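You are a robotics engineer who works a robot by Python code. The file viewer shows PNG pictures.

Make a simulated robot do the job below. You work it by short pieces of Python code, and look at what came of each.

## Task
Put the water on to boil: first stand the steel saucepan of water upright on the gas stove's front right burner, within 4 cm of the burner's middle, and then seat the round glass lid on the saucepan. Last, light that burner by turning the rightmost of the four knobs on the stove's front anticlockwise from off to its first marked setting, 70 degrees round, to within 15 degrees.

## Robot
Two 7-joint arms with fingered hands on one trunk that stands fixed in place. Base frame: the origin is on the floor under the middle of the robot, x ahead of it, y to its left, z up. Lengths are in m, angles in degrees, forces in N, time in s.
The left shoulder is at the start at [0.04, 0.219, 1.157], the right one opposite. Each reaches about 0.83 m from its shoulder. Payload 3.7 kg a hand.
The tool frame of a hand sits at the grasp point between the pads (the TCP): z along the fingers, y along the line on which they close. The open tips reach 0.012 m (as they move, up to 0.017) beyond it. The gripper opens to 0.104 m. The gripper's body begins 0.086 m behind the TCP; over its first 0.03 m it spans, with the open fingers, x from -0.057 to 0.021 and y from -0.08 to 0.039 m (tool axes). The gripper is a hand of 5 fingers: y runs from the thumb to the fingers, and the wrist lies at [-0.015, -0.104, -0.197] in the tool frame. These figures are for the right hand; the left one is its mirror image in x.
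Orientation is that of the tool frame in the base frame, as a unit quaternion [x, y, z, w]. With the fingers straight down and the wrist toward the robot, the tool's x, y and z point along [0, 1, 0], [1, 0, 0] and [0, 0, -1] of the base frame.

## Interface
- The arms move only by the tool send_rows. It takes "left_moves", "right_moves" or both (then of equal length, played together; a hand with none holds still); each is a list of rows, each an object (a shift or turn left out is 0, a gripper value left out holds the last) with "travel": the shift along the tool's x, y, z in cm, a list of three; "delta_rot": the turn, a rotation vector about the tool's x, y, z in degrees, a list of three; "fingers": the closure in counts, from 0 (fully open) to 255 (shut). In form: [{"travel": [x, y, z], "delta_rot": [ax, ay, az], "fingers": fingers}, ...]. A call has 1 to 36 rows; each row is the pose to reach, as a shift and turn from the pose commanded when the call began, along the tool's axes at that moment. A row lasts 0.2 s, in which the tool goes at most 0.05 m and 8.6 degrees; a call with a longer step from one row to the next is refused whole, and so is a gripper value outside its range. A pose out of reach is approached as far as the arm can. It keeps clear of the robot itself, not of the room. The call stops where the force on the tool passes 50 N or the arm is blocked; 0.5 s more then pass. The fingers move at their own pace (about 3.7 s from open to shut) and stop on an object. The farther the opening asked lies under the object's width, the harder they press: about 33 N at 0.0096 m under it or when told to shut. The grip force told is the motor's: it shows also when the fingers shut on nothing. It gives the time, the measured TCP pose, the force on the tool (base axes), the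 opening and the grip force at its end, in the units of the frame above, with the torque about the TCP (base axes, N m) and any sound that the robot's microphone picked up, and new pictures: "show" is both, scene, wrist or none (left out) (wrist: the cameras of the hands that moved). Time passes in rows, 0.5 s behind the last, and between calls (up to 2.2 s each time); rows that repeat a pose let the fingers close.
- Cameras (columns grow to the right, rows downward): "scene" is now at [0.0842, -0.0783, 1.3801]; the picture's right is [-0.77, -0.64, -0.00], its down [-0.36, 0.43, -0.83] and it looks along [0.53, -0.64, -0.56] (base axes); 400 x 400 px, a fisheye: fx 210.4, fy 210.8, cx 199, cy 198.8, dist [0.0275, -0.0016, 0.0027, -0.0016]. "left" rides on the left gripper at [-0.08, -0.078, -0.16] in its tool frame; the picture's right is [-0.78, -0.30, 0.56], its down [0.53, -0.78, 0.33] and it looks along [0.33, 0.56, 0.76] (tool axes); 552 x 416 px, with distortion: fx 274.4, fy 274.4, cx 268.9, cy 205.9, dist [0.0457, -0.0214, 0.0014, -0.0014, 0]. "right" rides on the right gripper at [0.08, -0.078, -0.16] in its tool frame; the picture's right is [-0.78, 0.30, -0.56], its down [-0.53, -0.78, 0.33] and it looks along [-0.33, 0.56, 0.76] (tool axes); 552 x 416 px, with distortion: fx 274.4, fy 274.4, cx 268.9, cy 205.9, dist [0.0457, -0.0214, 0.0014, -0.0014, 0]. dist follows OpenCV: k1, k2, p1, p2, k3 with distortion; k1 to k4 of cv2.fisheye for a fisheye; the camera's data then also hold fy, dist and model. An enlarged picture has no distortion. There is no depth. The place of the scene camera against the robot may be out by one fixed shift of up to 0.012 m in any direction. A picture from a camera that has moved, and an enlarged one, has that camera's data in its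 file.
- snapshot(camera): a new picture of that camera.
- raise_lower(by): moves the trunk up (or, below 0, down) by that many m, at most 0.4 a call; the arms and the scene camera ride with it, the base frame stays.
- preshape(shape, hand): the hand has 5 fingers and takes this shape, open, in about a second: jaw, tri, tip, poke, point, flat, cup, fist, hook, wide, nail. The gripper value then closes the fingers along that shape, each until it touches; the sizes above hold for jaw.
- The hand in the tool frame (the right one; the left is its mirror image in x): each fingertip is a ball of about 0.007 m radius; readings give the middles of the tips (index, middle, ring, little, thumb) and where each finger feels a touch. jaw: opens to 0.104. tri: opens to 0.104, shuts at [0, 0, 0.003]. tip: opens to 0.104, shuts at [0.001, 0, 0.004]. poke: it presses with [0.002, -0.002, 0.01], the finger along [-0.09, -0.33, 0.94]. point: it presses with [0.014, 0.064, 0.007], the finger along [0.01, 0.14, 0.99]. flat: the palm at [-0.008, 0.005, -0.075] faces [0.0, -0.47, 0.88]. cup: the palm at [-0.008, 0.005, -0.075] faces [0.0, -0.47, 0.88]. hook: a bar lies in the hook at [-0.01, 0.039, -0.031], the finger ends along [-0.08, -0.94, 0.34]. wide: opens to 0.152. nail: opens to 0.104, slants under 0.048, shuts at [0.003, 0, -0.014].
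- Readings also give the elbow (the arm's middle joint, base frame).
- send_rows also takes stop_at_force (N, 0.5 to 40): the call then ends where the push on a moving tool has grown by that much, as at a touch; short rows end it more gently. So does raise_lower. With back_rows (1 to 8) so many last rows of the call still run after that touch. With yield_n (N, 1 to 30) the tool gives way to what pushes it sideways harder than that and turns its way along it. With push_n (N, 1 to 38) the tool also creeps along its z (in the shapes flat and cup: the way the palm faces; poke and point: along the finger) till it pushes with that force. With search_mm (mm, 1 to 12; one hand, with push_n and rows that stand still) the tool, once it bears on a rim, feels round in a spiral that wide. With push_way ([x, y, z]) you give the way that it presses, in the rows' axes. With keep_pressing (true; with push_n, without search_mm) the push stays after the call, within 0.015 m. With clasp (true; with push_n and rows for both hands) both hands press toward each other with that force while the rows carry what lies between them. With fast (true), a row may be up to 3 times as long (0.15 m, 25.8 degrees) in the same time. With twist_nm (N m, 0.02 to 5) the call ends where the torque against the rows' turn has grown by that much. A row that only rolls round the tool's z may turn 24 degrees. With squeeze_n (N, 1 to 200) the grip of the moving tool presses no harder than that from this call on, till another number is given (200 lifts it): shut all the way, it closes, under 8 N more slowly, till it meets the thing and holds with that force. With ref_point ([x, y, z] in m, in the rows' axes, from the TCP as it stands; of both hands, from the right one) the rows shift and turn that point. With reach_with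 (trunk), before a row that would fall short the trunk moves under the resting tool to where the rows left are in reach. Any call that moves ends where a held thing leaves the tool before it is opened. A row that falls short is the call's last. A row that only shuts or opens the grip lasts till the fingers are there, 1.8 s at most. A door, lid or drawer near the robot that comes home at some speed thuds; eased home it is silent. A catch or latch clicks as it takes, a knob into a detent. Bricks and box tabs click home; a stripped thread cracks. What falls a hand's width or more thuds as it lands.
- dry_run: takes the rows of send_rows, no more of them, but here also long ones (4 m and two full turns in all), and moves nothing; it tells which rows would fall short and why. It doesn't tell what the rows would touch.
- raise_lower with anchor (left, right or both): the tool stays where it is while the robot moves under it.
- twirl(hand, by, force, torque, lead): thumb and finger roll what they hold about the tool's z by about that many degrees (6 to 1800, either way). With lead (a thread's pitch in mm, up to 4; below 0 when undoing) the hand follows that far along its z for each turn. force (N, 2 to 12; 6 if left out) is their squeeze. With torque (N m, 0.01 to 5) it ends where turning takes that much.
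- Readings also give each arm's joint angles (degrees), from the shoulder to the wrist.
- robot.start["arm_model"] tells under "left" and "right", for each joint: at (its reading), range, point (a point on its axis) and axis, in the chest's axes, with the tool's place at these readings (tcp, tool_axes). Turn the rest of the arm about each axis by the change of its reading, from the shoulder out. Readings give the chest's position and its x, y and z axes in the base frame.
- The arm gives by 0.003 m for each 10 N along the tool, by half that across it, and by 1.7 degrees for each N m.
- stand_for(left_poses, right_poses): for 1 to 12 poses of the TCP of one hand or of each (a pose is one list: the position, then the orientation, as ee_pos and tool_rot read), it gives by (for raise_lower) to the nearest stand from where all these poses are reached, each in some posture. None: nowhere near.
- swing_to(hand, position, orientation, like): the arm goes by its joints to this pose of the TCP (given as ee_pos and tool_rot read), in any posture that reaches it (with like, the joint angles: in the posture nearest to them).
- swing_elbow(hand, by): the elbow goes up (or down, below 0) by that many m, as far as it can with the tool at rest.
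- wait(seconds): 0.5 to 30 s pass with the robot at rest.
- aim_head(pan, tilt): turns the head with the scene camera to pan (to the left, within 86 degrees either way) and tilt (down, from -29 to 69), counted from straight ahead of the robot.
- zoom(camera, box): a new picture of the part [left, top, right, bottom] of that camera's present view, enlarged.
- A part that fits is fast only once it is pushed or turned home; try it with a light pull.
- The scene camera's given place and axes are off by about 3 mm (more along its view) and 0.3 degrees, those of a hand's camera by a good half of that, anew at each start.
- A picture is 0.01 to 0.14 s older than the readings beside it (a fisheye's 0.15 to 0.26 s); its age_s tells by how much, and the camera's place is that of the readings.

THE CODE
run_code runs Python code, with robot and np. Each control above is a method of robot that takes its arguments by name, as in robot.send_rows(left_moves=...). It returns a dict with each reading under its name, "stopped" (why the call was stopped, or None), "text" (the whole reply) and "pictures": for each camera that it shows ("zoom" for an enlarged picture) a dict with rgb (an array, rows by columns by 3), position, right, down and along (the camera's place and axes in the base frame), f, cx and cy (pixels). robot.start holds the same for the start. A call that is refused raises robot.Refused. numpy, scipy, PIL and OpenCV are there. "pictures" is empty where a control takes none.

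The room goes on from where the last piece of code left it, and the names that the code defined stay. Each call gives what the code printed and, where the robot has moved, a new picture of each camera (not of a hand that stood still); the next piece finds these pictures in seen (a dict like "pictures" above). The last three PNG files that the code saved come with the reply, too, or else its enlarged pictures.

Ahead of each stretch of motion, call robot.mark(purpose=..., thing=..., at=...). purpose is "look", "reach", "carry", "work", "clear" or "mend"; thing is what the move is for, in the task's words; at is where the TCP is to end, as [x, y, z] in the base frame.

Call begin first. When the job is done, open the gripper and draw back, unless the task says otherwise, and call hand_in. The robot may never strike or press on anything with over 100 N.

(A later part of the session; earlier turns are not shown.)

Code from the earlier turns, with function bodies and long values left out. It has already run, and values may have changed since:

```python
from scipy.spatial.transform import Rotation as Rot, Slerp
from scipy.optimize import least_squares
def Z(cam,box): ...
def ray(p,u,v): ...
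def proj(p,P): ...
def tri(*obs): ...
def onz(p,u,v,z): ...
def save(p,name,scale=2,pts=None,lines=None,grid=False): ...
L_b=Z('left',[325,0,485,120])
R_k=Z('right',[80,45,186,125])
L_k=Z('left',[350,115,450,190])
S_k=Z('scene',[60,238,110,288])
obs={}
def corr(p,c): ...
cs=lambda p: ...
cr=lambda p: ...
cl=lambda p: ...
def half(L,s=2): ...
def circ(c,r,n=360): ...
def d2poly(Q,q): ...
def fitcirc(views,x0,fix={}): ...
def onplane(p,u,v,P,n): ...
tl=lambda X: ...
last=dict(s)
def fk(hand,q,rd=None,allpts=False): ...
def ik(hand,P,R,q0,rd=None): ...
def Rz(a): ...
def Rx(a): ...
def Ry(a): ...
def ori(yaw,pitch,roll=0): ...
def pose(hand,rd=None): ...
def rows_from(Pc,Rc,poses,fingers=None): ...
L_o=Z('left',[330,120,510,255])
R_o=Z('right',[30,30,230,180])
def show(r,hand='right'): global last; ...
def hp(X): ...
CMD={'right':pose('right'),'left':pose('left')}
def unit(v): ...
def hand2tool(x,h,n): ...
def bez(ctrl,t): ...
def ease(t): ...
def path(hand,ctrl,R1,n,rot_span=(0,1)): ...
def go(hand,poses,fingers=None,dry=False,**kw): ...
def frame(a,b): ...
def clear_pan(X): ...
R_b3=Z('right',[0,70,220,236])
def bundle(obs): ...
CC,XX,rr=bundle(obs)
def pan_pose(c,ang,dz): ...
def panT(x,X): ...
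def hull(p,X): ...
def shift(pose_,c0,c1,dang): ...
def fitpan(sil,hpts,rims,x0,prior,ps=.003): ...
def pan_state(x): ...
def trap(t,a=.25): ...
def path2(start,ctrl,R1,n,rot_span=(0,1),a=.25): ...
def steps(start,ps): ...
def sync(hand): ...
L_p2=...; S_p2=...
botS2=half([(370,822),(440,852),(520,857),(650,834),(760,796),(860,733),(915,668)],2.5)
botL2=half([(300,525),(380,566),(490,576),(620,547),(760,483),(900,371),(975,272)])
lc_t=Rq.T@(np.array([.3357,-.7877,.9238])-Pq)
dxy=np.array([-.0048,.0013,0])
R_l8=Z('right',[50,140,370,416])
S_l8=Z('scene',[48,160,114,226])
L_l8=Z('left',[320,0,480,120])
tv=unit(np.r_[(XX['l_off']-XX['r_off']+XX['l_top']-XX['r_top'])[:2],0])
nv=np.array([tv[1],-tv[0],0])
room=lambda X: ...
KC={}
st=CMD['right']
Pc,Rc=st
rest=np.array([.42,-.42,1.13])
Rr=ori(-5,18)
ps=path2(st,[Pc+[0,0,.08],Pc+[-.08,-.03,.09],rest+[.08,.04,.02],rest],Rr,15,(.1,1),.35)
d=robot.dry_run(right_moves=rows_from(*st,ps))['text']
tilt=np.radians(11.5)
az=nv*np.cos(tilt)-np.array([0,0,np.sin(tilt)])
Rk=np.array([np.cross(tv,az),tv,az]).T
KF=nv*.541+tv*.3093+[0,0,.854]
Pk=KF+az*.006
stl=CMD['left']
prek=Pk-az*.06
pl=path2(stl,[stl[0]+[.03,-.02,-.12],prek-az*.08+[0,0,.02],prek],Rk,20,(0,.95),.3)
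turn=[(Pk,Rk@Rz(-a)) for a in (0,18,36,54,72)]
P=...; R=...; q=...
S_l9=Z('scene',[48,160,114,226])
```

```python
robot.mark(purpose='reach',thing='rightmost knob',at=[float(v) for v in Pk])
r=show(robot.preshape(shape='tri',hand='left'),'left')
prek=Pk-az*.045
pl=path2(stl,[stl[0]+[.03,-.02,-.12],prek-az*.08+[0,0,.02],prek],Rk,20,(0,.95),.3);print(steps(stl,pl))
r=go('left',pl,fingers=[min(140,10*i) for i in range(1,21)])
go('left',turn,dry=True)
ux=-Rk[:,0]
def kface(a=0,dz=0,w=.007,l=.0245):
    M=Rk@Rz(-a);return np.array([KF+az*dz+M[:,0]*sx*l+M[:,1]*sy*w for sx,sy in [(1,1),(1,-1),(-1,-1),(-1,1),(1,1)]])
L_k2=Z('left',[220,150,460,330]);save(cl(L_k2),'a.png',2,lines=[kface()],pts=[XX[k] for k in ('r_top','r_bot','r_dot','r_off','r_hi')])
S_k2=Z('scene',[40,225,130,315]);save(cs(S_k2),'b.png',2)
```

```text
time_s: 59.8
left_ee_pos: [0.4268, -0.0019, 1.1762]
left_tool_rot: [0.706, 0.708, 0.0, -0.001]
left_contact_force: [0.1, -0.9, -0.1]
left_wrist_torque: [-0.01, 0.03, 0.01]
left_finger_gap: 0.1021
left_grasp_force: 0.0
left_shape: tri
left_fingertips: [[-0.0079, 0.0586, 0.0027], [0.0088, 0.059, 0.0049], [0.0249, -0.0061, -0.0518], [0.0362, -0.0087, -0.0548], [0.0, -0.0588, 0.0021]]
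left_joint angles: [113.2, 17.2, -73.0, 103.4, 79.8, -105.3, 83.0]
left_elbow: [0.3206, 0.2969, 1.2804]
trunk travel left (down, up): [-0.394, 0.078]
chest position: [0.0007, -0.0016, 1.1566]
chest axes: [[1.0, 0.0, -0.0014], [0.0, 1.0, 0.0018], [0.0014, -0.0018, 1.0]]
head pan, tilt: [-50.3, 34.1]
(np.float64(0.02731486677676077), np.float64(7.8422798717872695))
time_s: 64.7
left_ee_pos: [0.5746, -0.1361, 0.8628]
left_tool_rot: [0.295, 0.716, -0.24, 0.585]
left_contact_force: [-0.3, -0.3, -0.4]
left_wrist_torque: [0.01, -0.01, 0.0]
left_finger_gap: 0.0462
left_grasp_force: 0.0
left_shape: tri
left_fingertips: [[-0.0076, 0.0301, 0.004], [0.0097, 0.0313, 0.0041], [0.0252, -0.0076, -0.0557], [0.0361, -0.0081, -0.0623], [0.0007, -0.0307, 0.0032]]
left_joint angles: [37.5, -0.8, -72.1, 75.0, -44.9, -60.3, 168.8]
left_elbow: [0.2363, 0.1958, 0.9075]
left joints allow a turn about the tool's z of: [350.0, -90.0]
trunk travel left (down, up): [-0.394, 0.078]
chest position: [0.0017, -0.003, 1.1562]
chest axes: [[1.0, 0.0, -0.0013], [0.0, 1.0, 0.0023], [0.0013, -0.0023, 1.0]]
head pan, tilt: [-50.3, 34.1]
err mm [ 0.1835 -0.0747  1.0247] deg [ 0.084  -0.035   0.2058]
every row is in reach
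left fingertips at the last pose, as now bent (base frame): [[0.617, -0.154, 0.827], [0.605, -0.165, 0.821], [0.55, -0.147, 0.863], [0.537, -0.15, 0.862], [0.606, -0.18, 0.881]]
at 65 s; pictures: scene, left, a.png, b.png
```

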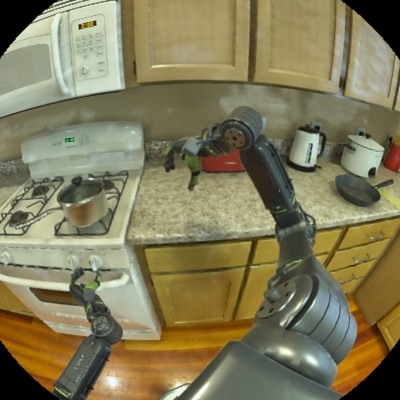

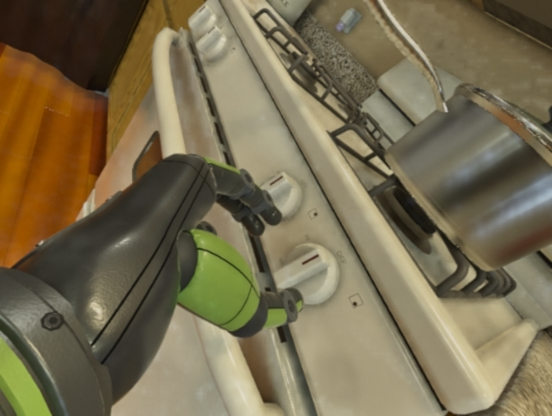

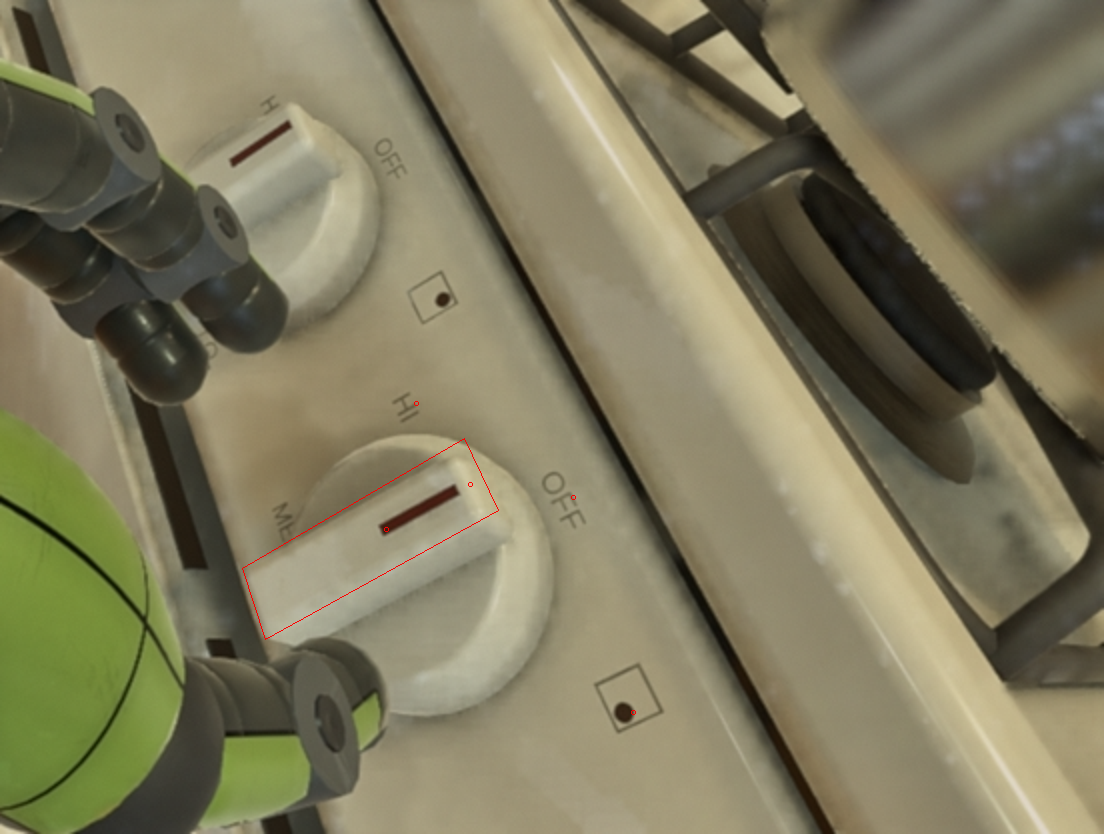

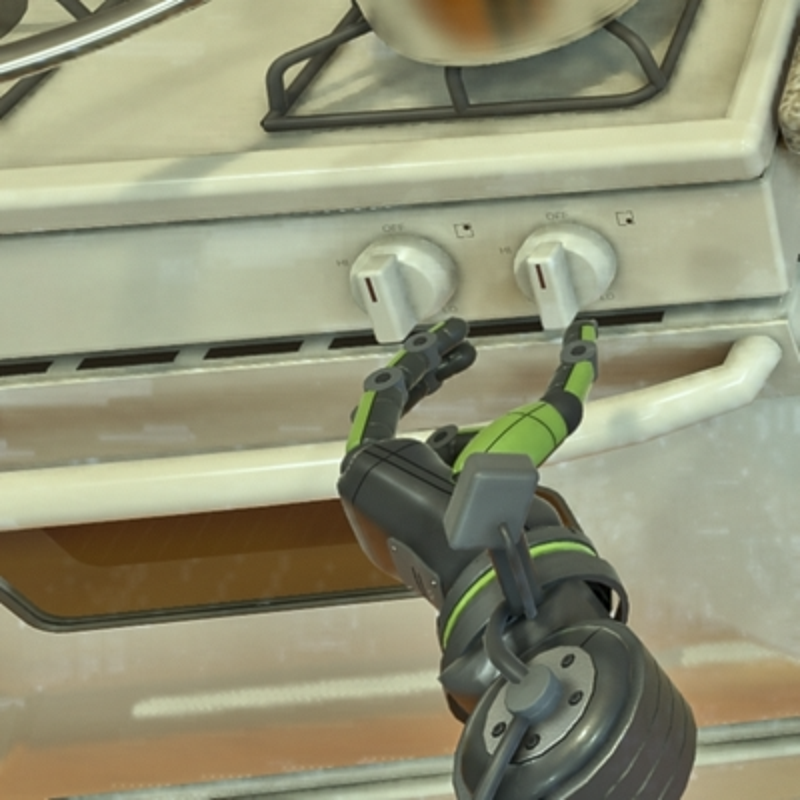

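```python
nw={'r_top':(457,489),'r_bot':(382,530),'r_dot':(624,712),'r_off':(563,500),'r_hi':(406,407),'l_top':(291,124),'l_bot':(231,163),'l_dot':(443,300),'l_off':(390,159)}
for k,q in nw.items(): obs[k]=obs[k][:3]+[('l',L_k2,*half([q])[0])]
obs['BL']=[('r',R_k,206,312),('l',L_k,345,293),('s',S_k,275,225),('l',L_k2,*half([(246,572)])[0])]
obs['BR']=[('r',R_k,216,343),('l',L_k,393,296),('s',S_k,300,223),('l',L_k2,*half([(268,640)])[0])]
obs['baseTR']=[('r',R_k,304,281),('l',L_k,394,162),('s',S_k,294,140),('l',L_k2,*half([(508,540)])[0])]
CC,XX,rr=bundle(obs)
for c in CC: print(c,CC[c][:3],np.degrees(CC[c][3:]))
for k in XX: print(k,XX[k],room(XX[k]))
print(np.abs(rr).max())
for k in ['r_top','r_bot','r_dot','r_off','r_hi','BL','BR','baseTR','l_dot','l_off']:
    o,d=ray(cl(L_k2),*obs[k][3][2:]);X=o+d*((XX[k]-o)@d);print(k,Rk.T@(X-KF)*1000)
```

```text
r [ 0.0004 -0.001   0.0015] [ 0.1259  0.0462 -0.15  ]
l [-0.0001  0.0008 -0.0023] [-0.027   0.0997  0.0413]
s [ 0.0094 -0.0042  0.0037] [ 0.1291 -0.1751  0.2137]
A [ 0.7903 -0.1981  0.9364] [0.6995 0.4178 0.9364]
B [ 0.8024 -0.242   0.9369] [0.7391 0.3952 0.9369]
C [ 0.8445 -0.2553  0.9374] [0.7782 0.4156 0.9374]
D [ 0.7812 -0.3196  0.9373] [0.7788 0.3253 0.9373]
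E [ 0.7669 -0.2757  0.9384] [0.7377 0.3463 0.9384]
F [ 0.7263 -0.2631  0.9372] [0.7    0.3266 0.9372]
G [ 0.7686 -0.2419  0.9374] [0.715  0.3715 0.9374]
corner [ 0.7868 -0.1069  0.908 ] [0.6326 0.4799 0.908 ]
cap [ 0.7813 -0.2591  0.9255] [0.7361 0.3683 0.9255]
r_top [ 0.6055 -0.1665  0.8725] [0.5463 0.3097 0.8725]
r_bot [ 0.6032 -0.164   0.8568] [0.5429 0.3098 0.8568]
r_dot [ 0.6002 -0.2147  0.8673] [0.5766 0.2718 0.8673]
r_off [ 0.6282 -0.189   0.8744] [0.5782 0.3098 0.8744]
r_hi [ 0.6476 -0.1623  0.8547] [0.5732 0.3424 0.8547]
l_top [ 0.6679 -0.1044  0.8725] [0.5466 0.3977 0.8725]
l_bot [ 0.6656 -0.1013  0.8566] [0.5428 0.3982 0.8566]
l_dot [ 0.6633 -0.153   0.8707] [0.5777 0.36   0.8707]
l_off [ 0.6905 -0.1267  0.8741] [0.5783 0.3979 0.8741]
l_hi [ 0.7097 -0.1001  0.8547] [0.5732 0.4303 0.8547]
hole [ 0.5636 -0.3775  1.0109] [0.6657 0.1307 1.0109]
dot1 [ 0.3112 -0.3454  1.263 ] [ 0.4642 -0.0248  1.263 ]
dot2 [ 0.3036 -0.3494  1.2681] [ 0.4617 -0.033   1.2681]
cross [ 0.2814 -0.3607  1.2806] [ 0.454  -0.0567  1.2806]
holemid [ 0.5643 -0.3696  1.0127] [0.6606 0.1368 1.0127]
BL [ 0.6042 -0.1553  0.8288] [0.5375 0.3167 0.8288]
BR [ 0.5946 -0.1653  0.8286] [0.5378 0.3028 0.8286]
baseTR [ 0.6136 -0.183   0.8684] [0.5637 0.3037 0.8684]
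1.6111418186448154
r_top [-18.954    0.5466   1.3565]
r_bot [-3.3383  0.791   1.2607]
r_dot [-20.1379 -37.2591  32.1438]
r_off [-27.2716   0.6791  32.3165]
r_hi [-6.8389 33.3074 31.1804]
BL [25.2461  7.0472  1.8142]
BR [25.4295 -6.3264  1.9054]
baseTR [-18.1343  -5.4586  19.1264]
l_dot [-23.5023  50.7216  32.5416]
l_off [-26.9395  88.716   32.4306]
at 65 s; pictures: none, as the robot has not moved
```

```python
sk=np.array([Rk.T@(onplane(cl(L_k2),*q,KF+az*.030,az)-KF) for q in half([(302,510),(350,453),(420,434),(500,470),(545,535),(553,590),(520,670),(430,716)])])
o=least_squares(lambda c:np.hypot(sk[:,0]-c[0],sk[:,1]-c[1])-c[2],[0,0,.027]);print(o.x*1000,o.fun*1000)
KF2=KF+Rk@np.array([.003,.0005,.0015]);Pk=KF2+az*.0048-Rk[:,0]*.0003
r=go('left',path('left',[Pk],Rk,7),fingers=165)
print(Rk.T@(pose('left')[0]-KF2))
if np.linalg.norm(r['left_contact_force'])<4:
    r=go('left',[CMD['left']]*3,fingers=255,squeeze_n=18)
L_k3=Z('left',[190,140,430,320]);save(cl(L_k3),'a.png',2)
S_k3=Z('scene',[62,238,122,298]);save(cs(S_k3),'b.png',2)
```

```text
[ 5.817   1.958  28.0394] [ 0.5462  0.4534 -0.5229 -1.2356  0.2867  1.1099  0.5624 -1.2002]
time_s: 66.4
left_ee_pos: [0.607, -0.1669, 0.8506]
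left_tool_rot: [0.295, 0.716, -0.241, 0.585]
left_contact_force: [0.2, 0.3, -0.5]
left_wrist_torque: [-0.04, 0.02, 0.01]
left_finger_gap: 0.0362
left_grasp_force: 0.0
left_shape: tri
left_fingertips: [[-0.0091, 0.0248, 0.0036], [0.0095, 0.0265, 0.0037], [0.0252, -0.0076, -0.0557], [0.0362, -0.0082, -0.0615], [-0.0008, -0.0257, 0.0022]]
left_joint angles: [38.5, -9.9, -66.9, 58.5, -51.0, -52.5, 172.6]
left_elbow: [0.2378, 0.1487, 0.9207]
left joints allow a turn about the tool's z of: [10.0, -30.0]
trunk travel left (down, up): [-0.394, 0.078]
chest position: [0.0018, -0.0033, 1.1565]
chest axes: [[1.0, 0.0, -0.0014], [0.0, 1.0, 0.0026], [0.0014, -0.0026, 1.0]]
head pan, tilt: [-50.3, 34.1]
err mm [ 1.1797 -0.263   0.5018] deg [ 0.0019 -0.0011  0.1388]
[-0.001   0.0006  0.0057]
time_s: 67.8
left_ee_pos: [0.6071, -0.164, 0.8517]
left_tool_rot: [0.294, 0.717, -0.24, 0.585]
left_contact_force: [-1.4, 2.2, 0.0]
left_mean force: [-0.72, 1.5, 0.67]
left_wrist_torque: [-0.02, 0.02, 0.01]
left_finger_gap: 0.0271
left_grasp_force: 4.7
left_shape: tri
left_fingertips: [[-0.0087, 0.0179, 0.0037], [0.0088, 0.0225, 0.0037], [0.025, -0.0068, -0.0592], [0.0368, -0.0085, -0.0647], [0.0003, -0.0208, 0.002]]
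left_touch: [[-0.0047, 0.02, 0.0119], [0.0046, 0.0203, 0.011], -, -, [0.0022, -0.0238, 0.0106]]
left_joint angles: [38.4, -9.7, -67.0, 58.8, -51.0, -52.6, 172.5]
left_elbow: [0.2387, 0.1479, 0.919]
left joints allow a turn about the tool's z of: [10.0, -30.0]
trunk travel left (down, up): [-0.394, 0.078]
chest position: [0.0015, -0.0027, 1.1564]
chest axes: [[1.0, 0.0001, -0.0011], [-0.0001, 1.0, 0.0021], [0.0011, -0.0021, 1.0]]
head pan, tilt: [-50.3, 34.1]
err mm [1.2797 2.637  1.6018] deg [0.0446 0.0597 0.3216]
at 68 s; pictures: scene, left, a.png, b.png
```

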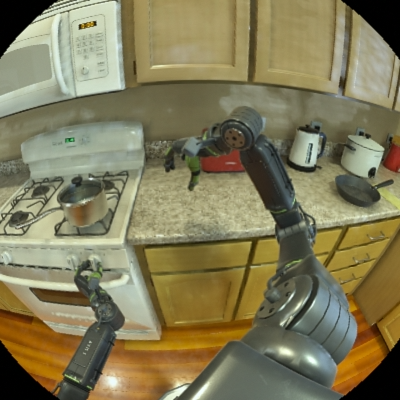

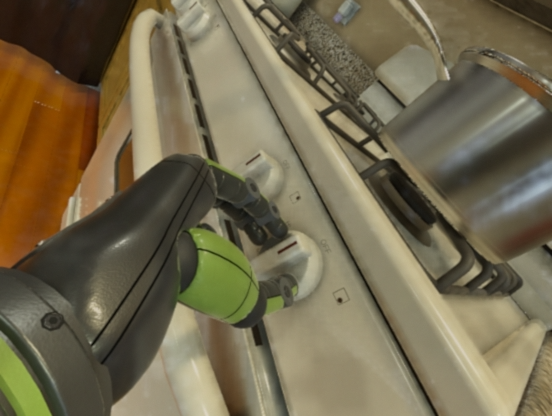

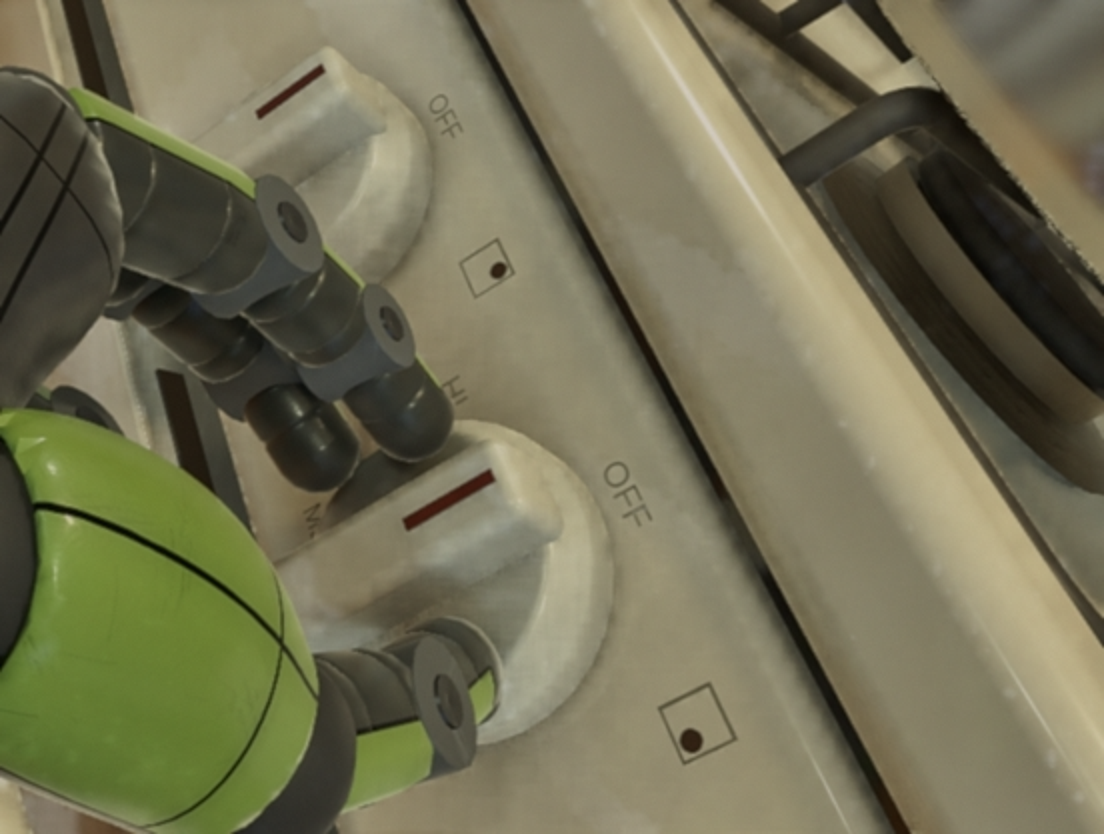

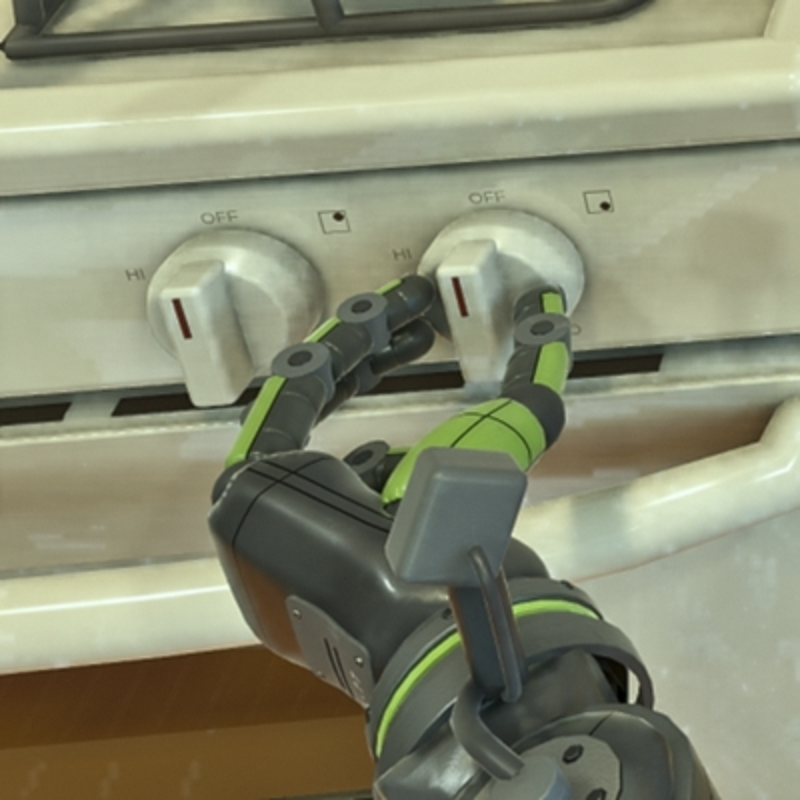

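```python
Pk=Pk-az*.0027+Rk[:,0]*.0012+Rk[:,1]*.0003
r=go('left',[(Pk,Rk)]*5,fingers=255)
print(Rk.T@(pose('left')[0]-KF2))
L_k3=Z('left',[190,140,430,320]);save(cl(L_k3),'a.png',2)
turn=[(Pk,Rk@Rz(-72*ease(i/15))) for i in range(1,16)]
go('left',turn,dry=True)
```

```text
time_s: 69.3
left_ee_pos: [0.6027, -0.1632, 0.8493]
left_tool_rot: [0.295, 0.716, -0.241, 0.585]
left_contact_force: [-1.0, -1.0, -0.6]
left_mean force: [-0.76, -0.63, 0.4]
left_wrist_torque: [0.04, 0.02, 0.06]
left_finger_gap: 0.0154
left_grasp_force: 14.5
left_shape: tri
left_fingertips: [[-0.0081, 0.0114, 0.0036], [0.0091, 0.0114, 0.0019], [0.0258, -0.0048, -0.0626], [0.0367, -0.0069, -0.0682], [-0.0008, -0.0127, 0.0029]]
left_touch: [[-0.0082, 0.007, 0.0041], [0.0089, 0.0072, 0.0019], -, -, [-0.0016, -0.0081, 0.0017]]
left_joint angles: [38.0, -9.2, -67.0, 59.7, -51.0, -52.8, 172.3]
left_elbow: [0.2365, 0.15, 0.9185]
left joints allow a turn about the tool's z of: [20.0, -40.0]
trunk travel left (down, up): [-0.394, 0.078]
chest position: [0.0014, -0.0035, 1.1564]
chest axes: [[1.0, -0.0001, -0.001], [0.0001, 1.0, 0.0027], [0.001, -0.0027, 1.0]]
head pan, tilt: [-50.3, 34.1]
err mm [-1.2893  1.1873 -0.1606] deg [ 0.0019 -0.0011  0.1388]
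[0.0014 0.0002 0.0004]
every row is in reach
left fingertips at the last pose, as now bent (base frame): [[0.614, -0.158, 0.841], [0.601, -0.167, 0.835], [0.543, -0.139, 0.859], [0.531, -0.142, 0.858], [0.606, -0.17, 0.862]]
at 69 s; pictures: scene, left, a.png
```

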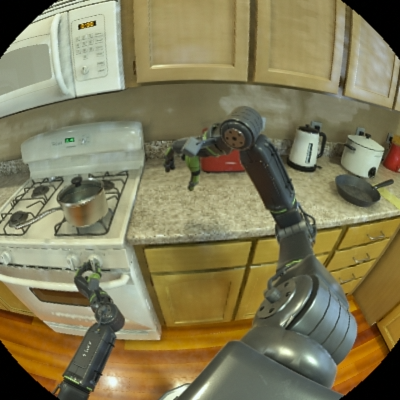

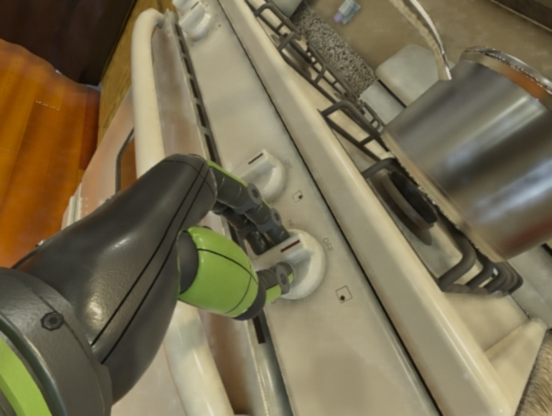

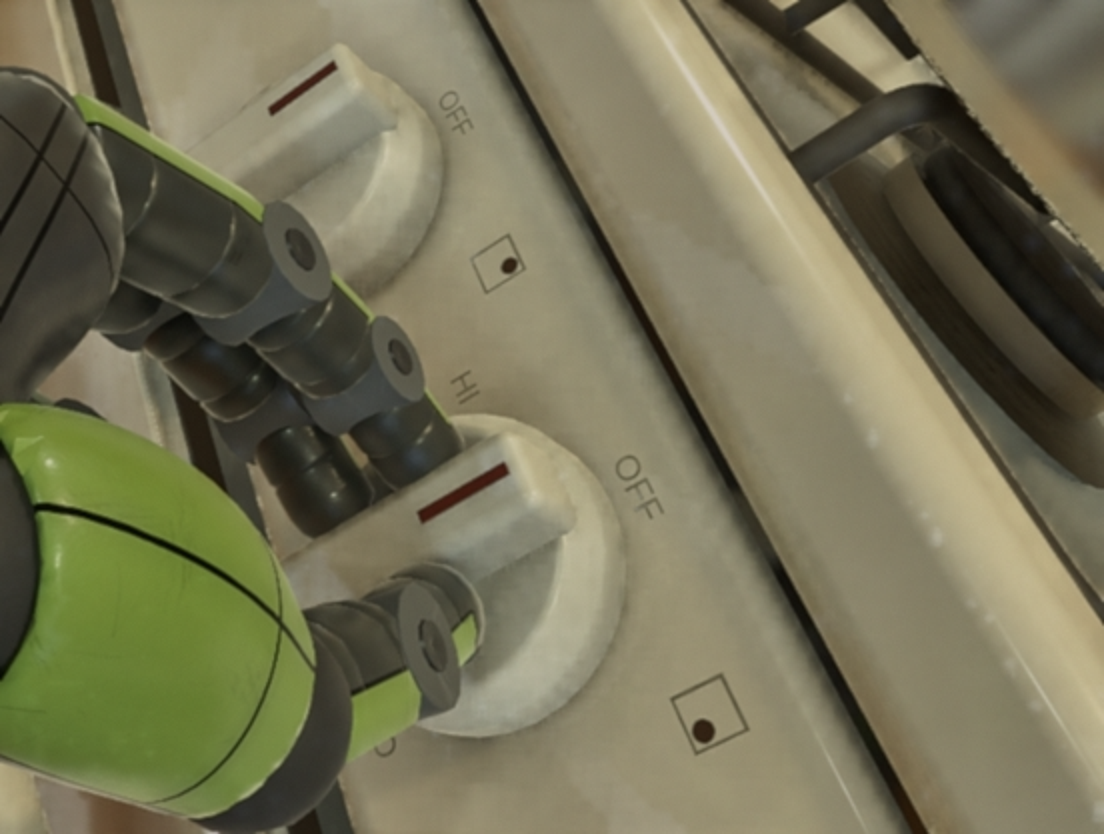

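```python
Pk2=Pk+az*.0015
turn=[(Pk+az*.0015*min(1,i/2),Rk@Rz(-71*ease(i/15))) for i in range(1,16)]
robot.mark(purpose='work',thing='rightmost knob',at=[float(v) for v in Pk2])
r=go('left',turn,twist_nm=0.35)
P,R=pose('left');print(Rk.T@(P-KF2),np.degrees(Rot.from_matrix(Rk.T@R).as_rotvec()))
L_k4=Z('left',[190,150,430,330]);save(cl(L_k4),'a.png',2)
S_k4=Z('scene',[40,170,160,290]);save(cs(S_k4),'b.png',2.5)
```

```text
time_s: 72.6
left_ee_pos: [0.6028, -0.1639, 0.8485]
left_tool_rot: [-0.176, 0.756, -0.534, 0.334]
left_contact_force: [-4.7, 2.7, 0.1]
left_wrist_torque: [0.04, 0.02, 0.06]
left_finger_gap: 0.012
left_grasp_force: 17.6
left_shape: tri
left_fingertips: [[-0.0091, 0.0098, 0.0043], [0.0091, 0.0114, 0.0019], [0.0252, -0.0052, -0.0659], [0.0373, -0.0048, -0.0711], [-0.0005, -0.0138, 0.0021]]
left_touch: [[-0.0089, 0.0052, 0.0041], [0.0097, 0.0085, 0.0016], -, -, [-0.0012, -0.0079, 0.0017]]
left_joint angles: [38.9, -13.5, -43.0, 67.5, 4.0, -62.5, 172.3]
left_elbow: [0.2442, 0.1327, 0.9301]
left joints allow a turn about the tool's z of: [90.0, -10.0]
trunk travel left (down, up): [-0.394, 0.078]
chest position: [-0.0001, -0.0026, 1.1572]
chest axes: [[1.0, 0.0, -0.0005], [0.0, 1.0, 0.0023], [0.0005, -0.0023, 1.0]]
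head pan, tilt: [-50.3, 34.1]
err mm [-2.2301  1.5253 -0.6615] deg [0.2163 0.3289 0.0677]
[ 0.0021 -0.0002  0.0011] [ -0.2829   0.3037 -71.0907]
at 73 s; pictures: scene, left, a.png, b.png
```

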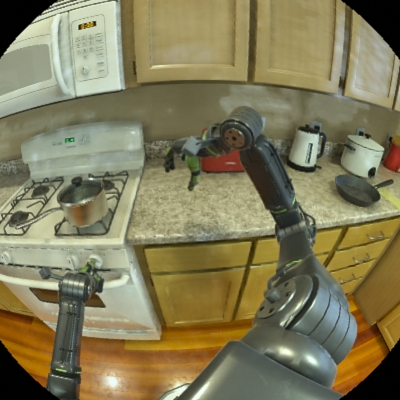

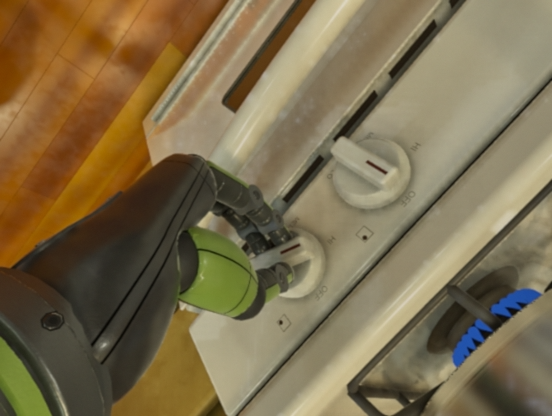

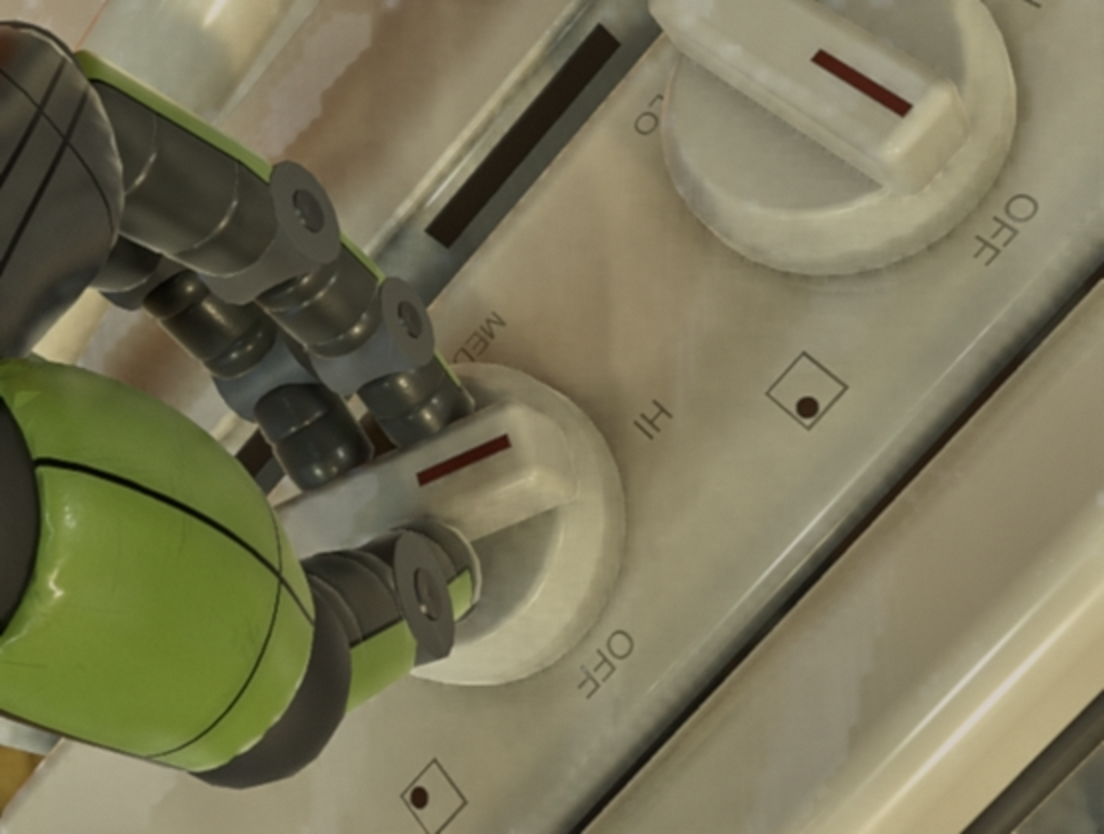

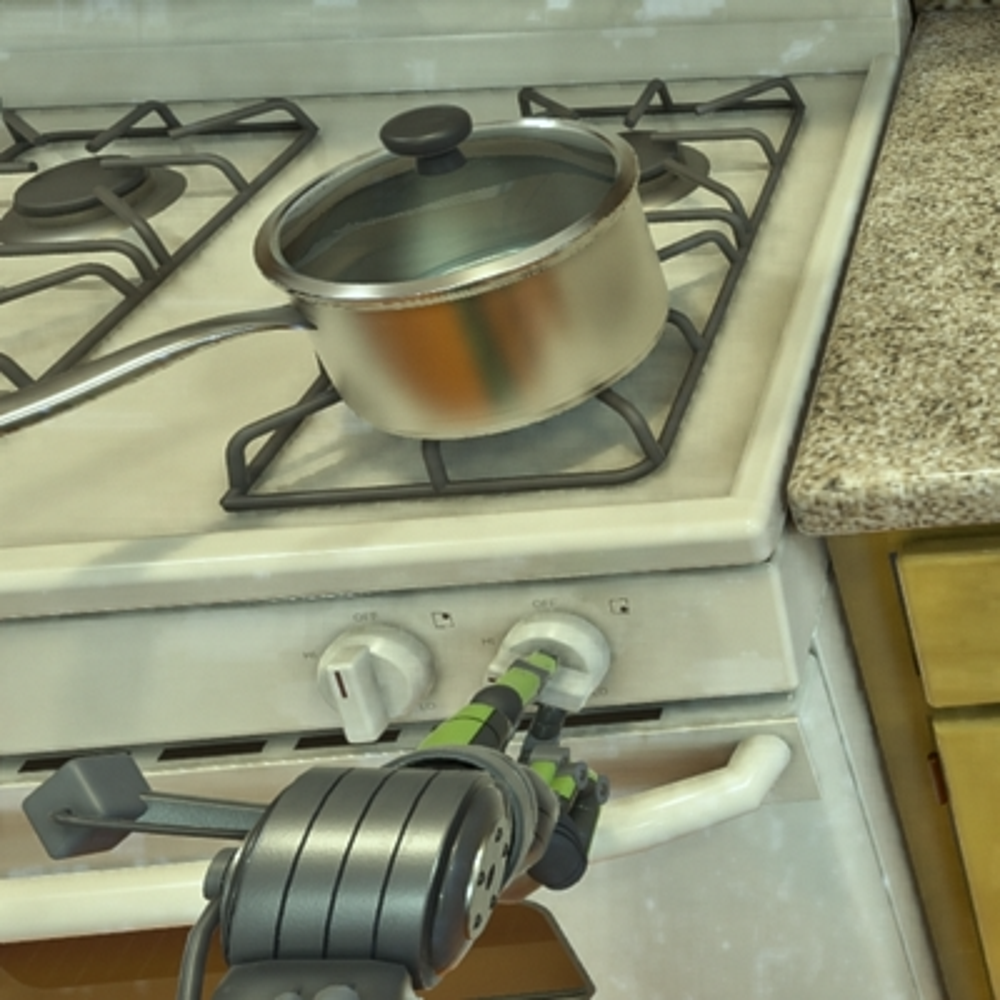

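```python
def kang(p,a,b):
    A_,B_=[Rk.T@(onplane(p,*q,KF2,az)-KF2) for q in half([a,b])];d=B_-A_;return np.degrees(np.arctan2(d[1],-d[0])),A_*1000,B_*1000
print(kang(cl(L_k4),(420,479),(509,440)),kang(cl(L_k4),(816,56),(908,110)))
print(kang(cl(L_k2),(382,530),(457,489)),kang(cl(L_k3),(421,517),(507,468)))
```

```text
(np.float64(63.487249788813216), array([-3.0475,  4.813 , -0.    ]), array([-10.0075,  18.7649,   0.    ])) (np.float64(0.5359776390881481), array([-6.3165, 87.5753, -0.    ]), array([-22.1133,  87.7231,  -0.    ]))
(np.float64(-1.0344965472412686), array([-6.2444,  0.3867, -0.    ]), array([-21.9088,   0.1038,  -0.    ])) (np.float64(-1.6272185189183463), array([-7.3663, -0.5899, -0.    ]), array([-22.9789,  -1.0334,  -0.    ]))
at 73 s; pictures: none, as the robot has not moved
```

```python
Pk3=Pk+az*.0003
r=go('left',[(Pk3,Rk@Rz(-a)) for a in (73,76,77.3)],twist_nm=0.35)
L_k5=Z('left',[190,150,430,330]);save(cl(L_k5),'a.png',2)
```

```text
time_s: 73.4
left_ee_pos: [0.6026, -0.1639, 0.8486]
left_tool_rot: [-0.218, 0.746, -0.55, 0.307]
left_contact_force: [-6.5, 1.0, -0.3]
left_wrist_torque: [0.04, 0.0, 0.03]
left_finger_gap: 0.0119
left_grasp_force: 18.3
left_shape: tri
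left_fingertips: [[-0.0091, 0.0098, 0.0043], [0.0091, 0.0114, 0.0019], [0.0252, -0.0052, -0.0659], [0.0373, -0.0048, -0.0711], [-0.0011, -0.0128, 0.0018]]
left_touch: [[-0.0096, 0.0062, 0.0043], [0.0095, 0.0076, 0.0017], -, -, [-0.0006, -0.0076, 0.0028]]
left_joint angles: [38.8, -14.2, -40.1, 67.1, 7.5, -63.5, 172.9]
left_elbow: [0.2452, 0.1278, 0.9311]
left joints allow a turn about the tool's z of: [90.0, 0.0]
trunk travel left (down, up): [-0.394, 0.078]
chest position: [0.0, -0.0028, 1.1571]
chest axes: [[1.0, -0.0001, -0.0005], [0.0001, 1.0, 0.0025], [0.0005, -0.0025, 1.0]]
head pan, tilt: [-50.3, 34.1]
err mm [-1.5975  0.6949 -0.8008] deg [0.4446 0.1987 0.344 ]
at 73 s; pictures: scene, left, a.png
```

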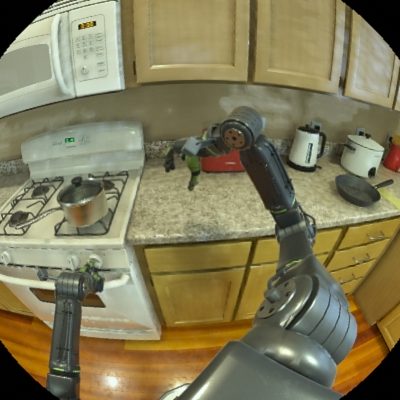

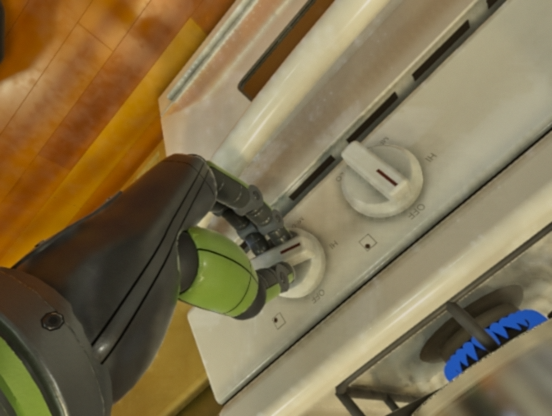

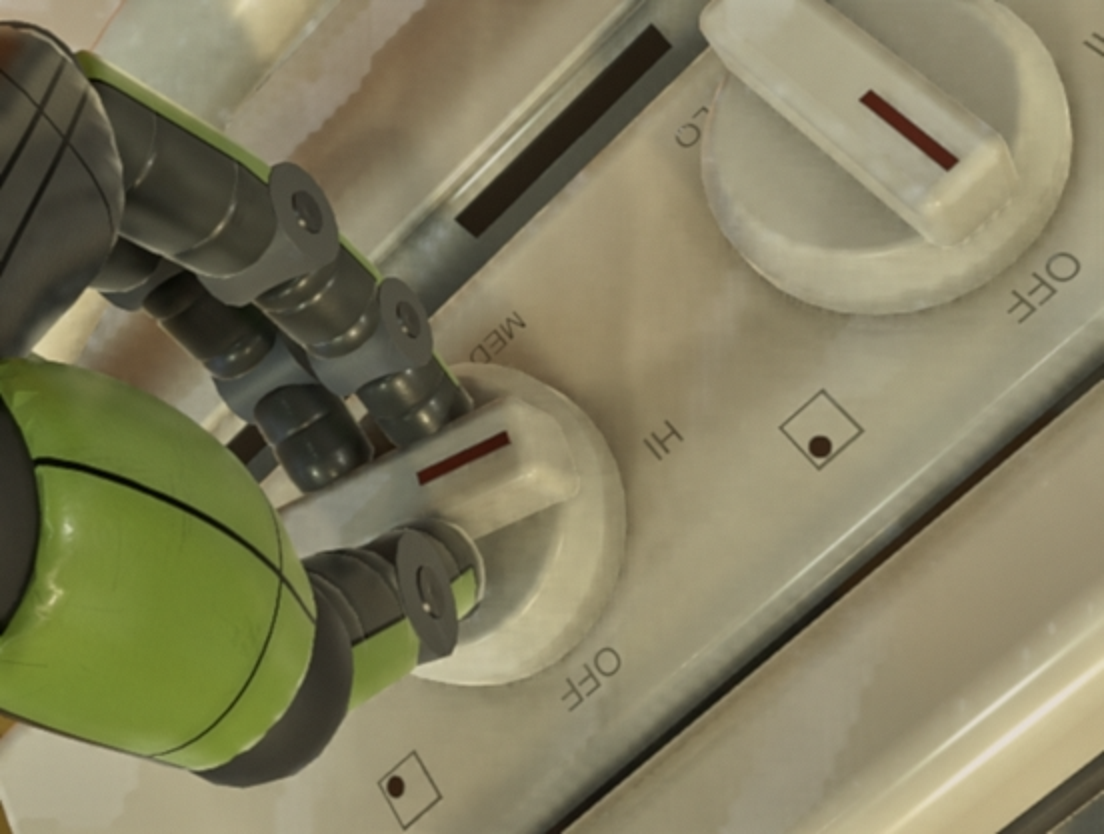

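```python
print(kang(cl(L_k5),(420,478),(509,437)))
st=CMD['left'];Pc,Rc=st
st2=(Pc-az*.003,Rc);endp=Pc-az*.15+tv*.04+[0,0,.02]
ps=path2(st2,[Pc-az*.08,endp],Rc,10,a=.45)
d=robot.dry_run(left_moves=rows_from(*st,[st2]+ps))['text'];print(d)
if 'every row' in d:
    robot.mark(purpose='clear',thing='rightmost knob',at=[float(v) for v in endp])
    r=go('left',[st2,st2]+ps,fingers=[205,180,180,170,150,125,100,75,50,25,0,0])
    L_k6=Z('left',[250,150,490,330]);save(cl(L_k6),'a.png',2)
    S_k6=Z('scene',[0,160,140,300]);save(cs(S_k6),'b.png',2.5)
    R_k6=Z('right',[0,0,280,210]);save(cr(R_k6),'c.png',2)
```

```text
(np.float64(70.88337884769349), array([-2.7619,  5.9062,  0.    ]), array([-7.8725, 20.6509,  0.    ]))
every row is in reach
left fingertips at the last pose, as now bent (base frame): [[0.538, -0.026, 0.891], [0.524, -0.036, 0.886], [0.465, -0.005, 0.912], [0.453, -0.009, 0.91], [0.531, -0.037, 0.912]]
time_s: 76.6
left_ee_pos: [0.5292, -0.0316, 0.8987]
left_tool_rot: [-0.217, 0.744, -0.553, 0.305]
left_contact_force: [0.3, -0.5, 0.3]
left_wrist_torque: [0.01, 0.0, 0.04]
left_finger_gap: 0.1033
left_grasp_force: 0.1
left_shape: tri
left_fingertips: [[-0.0097, 0.0574, 0.0027], [0.0085, 0.0592, 0.004], [0.0257, -0.0075, -0.0559], [0.0367, -0.0092, -0.0624], [-0.0001, -0.059, 0.0022]]
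left_joint angles: [26.3, 4.5, -34.7, 108.1, 15.3, -83.7, 170.1]
left_elbow: [0.1939, 0.2322, 0.8812]
left joints allow a turn about the tool's z of: [360.0, -30.0]
trunk travel left (down, up): [-0.394, 0.078]
chest position: [0.0014, -0.0023, 1.1552]
chest axes: [[1.0, 0.0, -0.0012], [0.0, 1.0, 0.0019], [0.0012, -0.0019, 1.0]]
head pan, tilt: [-50.3, 34.1]
err mm [ 0.8363  0.8778 -0.6059] deg [0.0477 0.1615 0.0764]
at 77 s; pictures: scene, left, a.png, b.png, c.png
```

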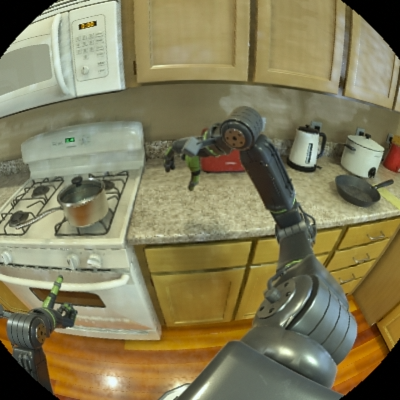

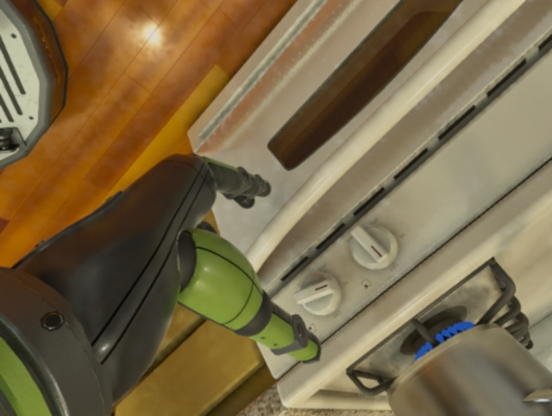

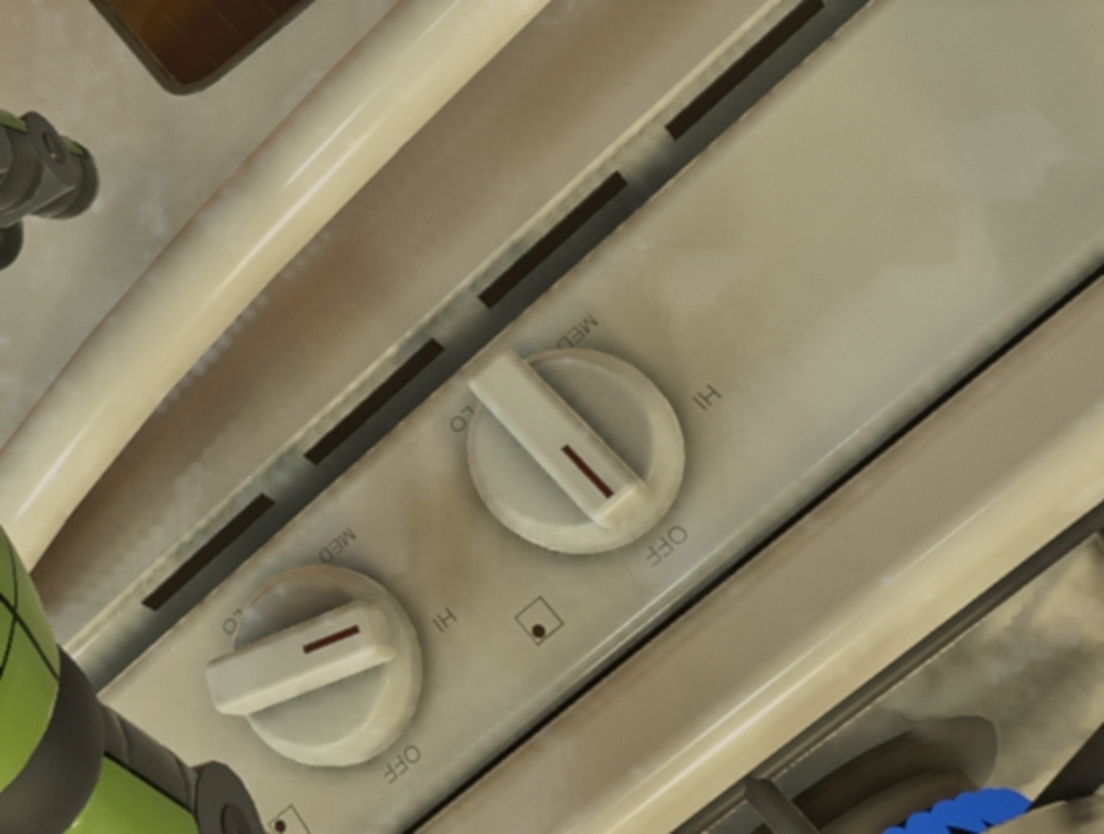

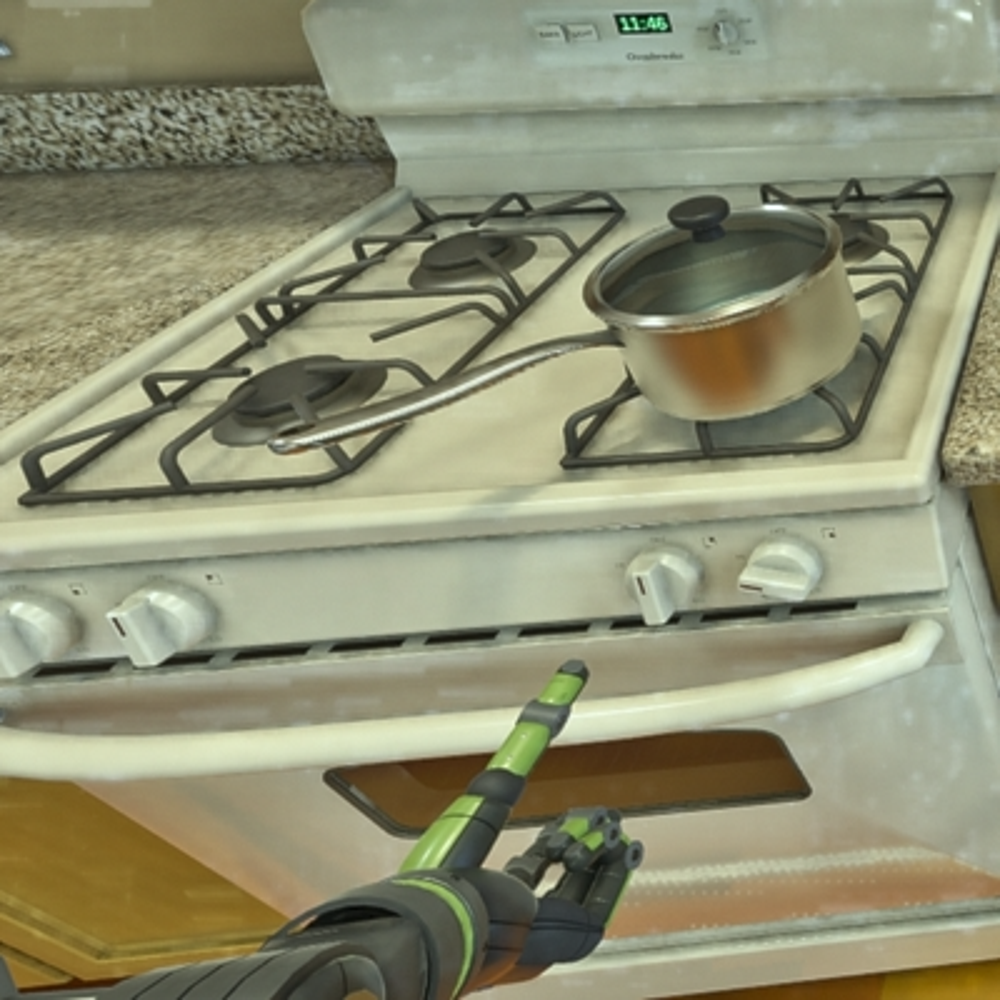

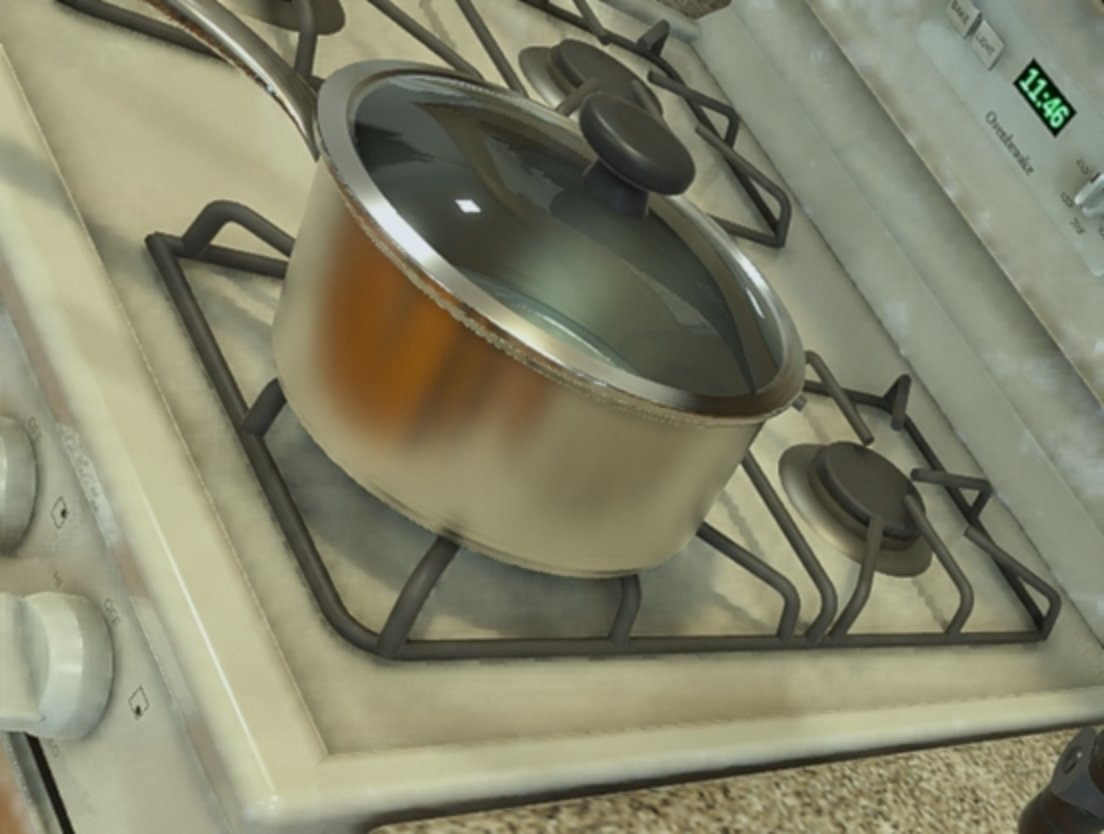

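```python
print(kang(cl(L_k6),(305,649),(358,630))[0],kang(cl(L_k6),(565,448),(610,495))[0])
botR6=half([(274,365),(310,438),(380,500),(460,546),(540,573),(610,578),(670,560)])
b,e=fitcirc([(cr(R_k6),botR6),(cs(S_p2),botS2),(cl(L_p2),botL2)],[.76,-.255,.943,.084]);print(b,e)
capR3=half([(337,415),(360,490),(430,548),(520,585),(620,597),(740,572),(779,510),(760,455),(370,365)])
capL=[(162,210),(175,245),(240,259),(300,240),(350,200),(385,150),(391,118),(370,90),(175,168)]
c,e=fitcirc([(cr(R_b3),capR3),(cl(L_b),capL)],[.78,-.258,.915,.06]);print(c,e)
print('offset',np.linalg.norm(b[:2]-c[:2]),np.linalg.norm(b[:2]-XX['cap'][:2]))
W=Z('scene',[130,120,280,270]);save(W,'a.png',2)
```

```text
70.2708480579475 0.4763682225108752
[ 0.7605 -0.2552  0.9401  0.0833] [-2.9 -2.5 -1.1 -1.  -0.9 -0.1 -0.1  1.2  0.2  0.   0.6 -0.8 -1.1 -0.7
 -0.3  0.7  0.4  1.6  1.2  1.3  0.3]
[ 0.784  -0.2581  0.9042  0.0557] [-0.  -3.  -3.1 -2.2  0.4  1.   0.8  0.4  1.7  0.3 -1.2  0.7  1.3  5.
  2.8 -1.9 -1.8  0. ]
offset 0.02368105491746638 0.02114631631952787
at 77 s; pictures: a.png
```

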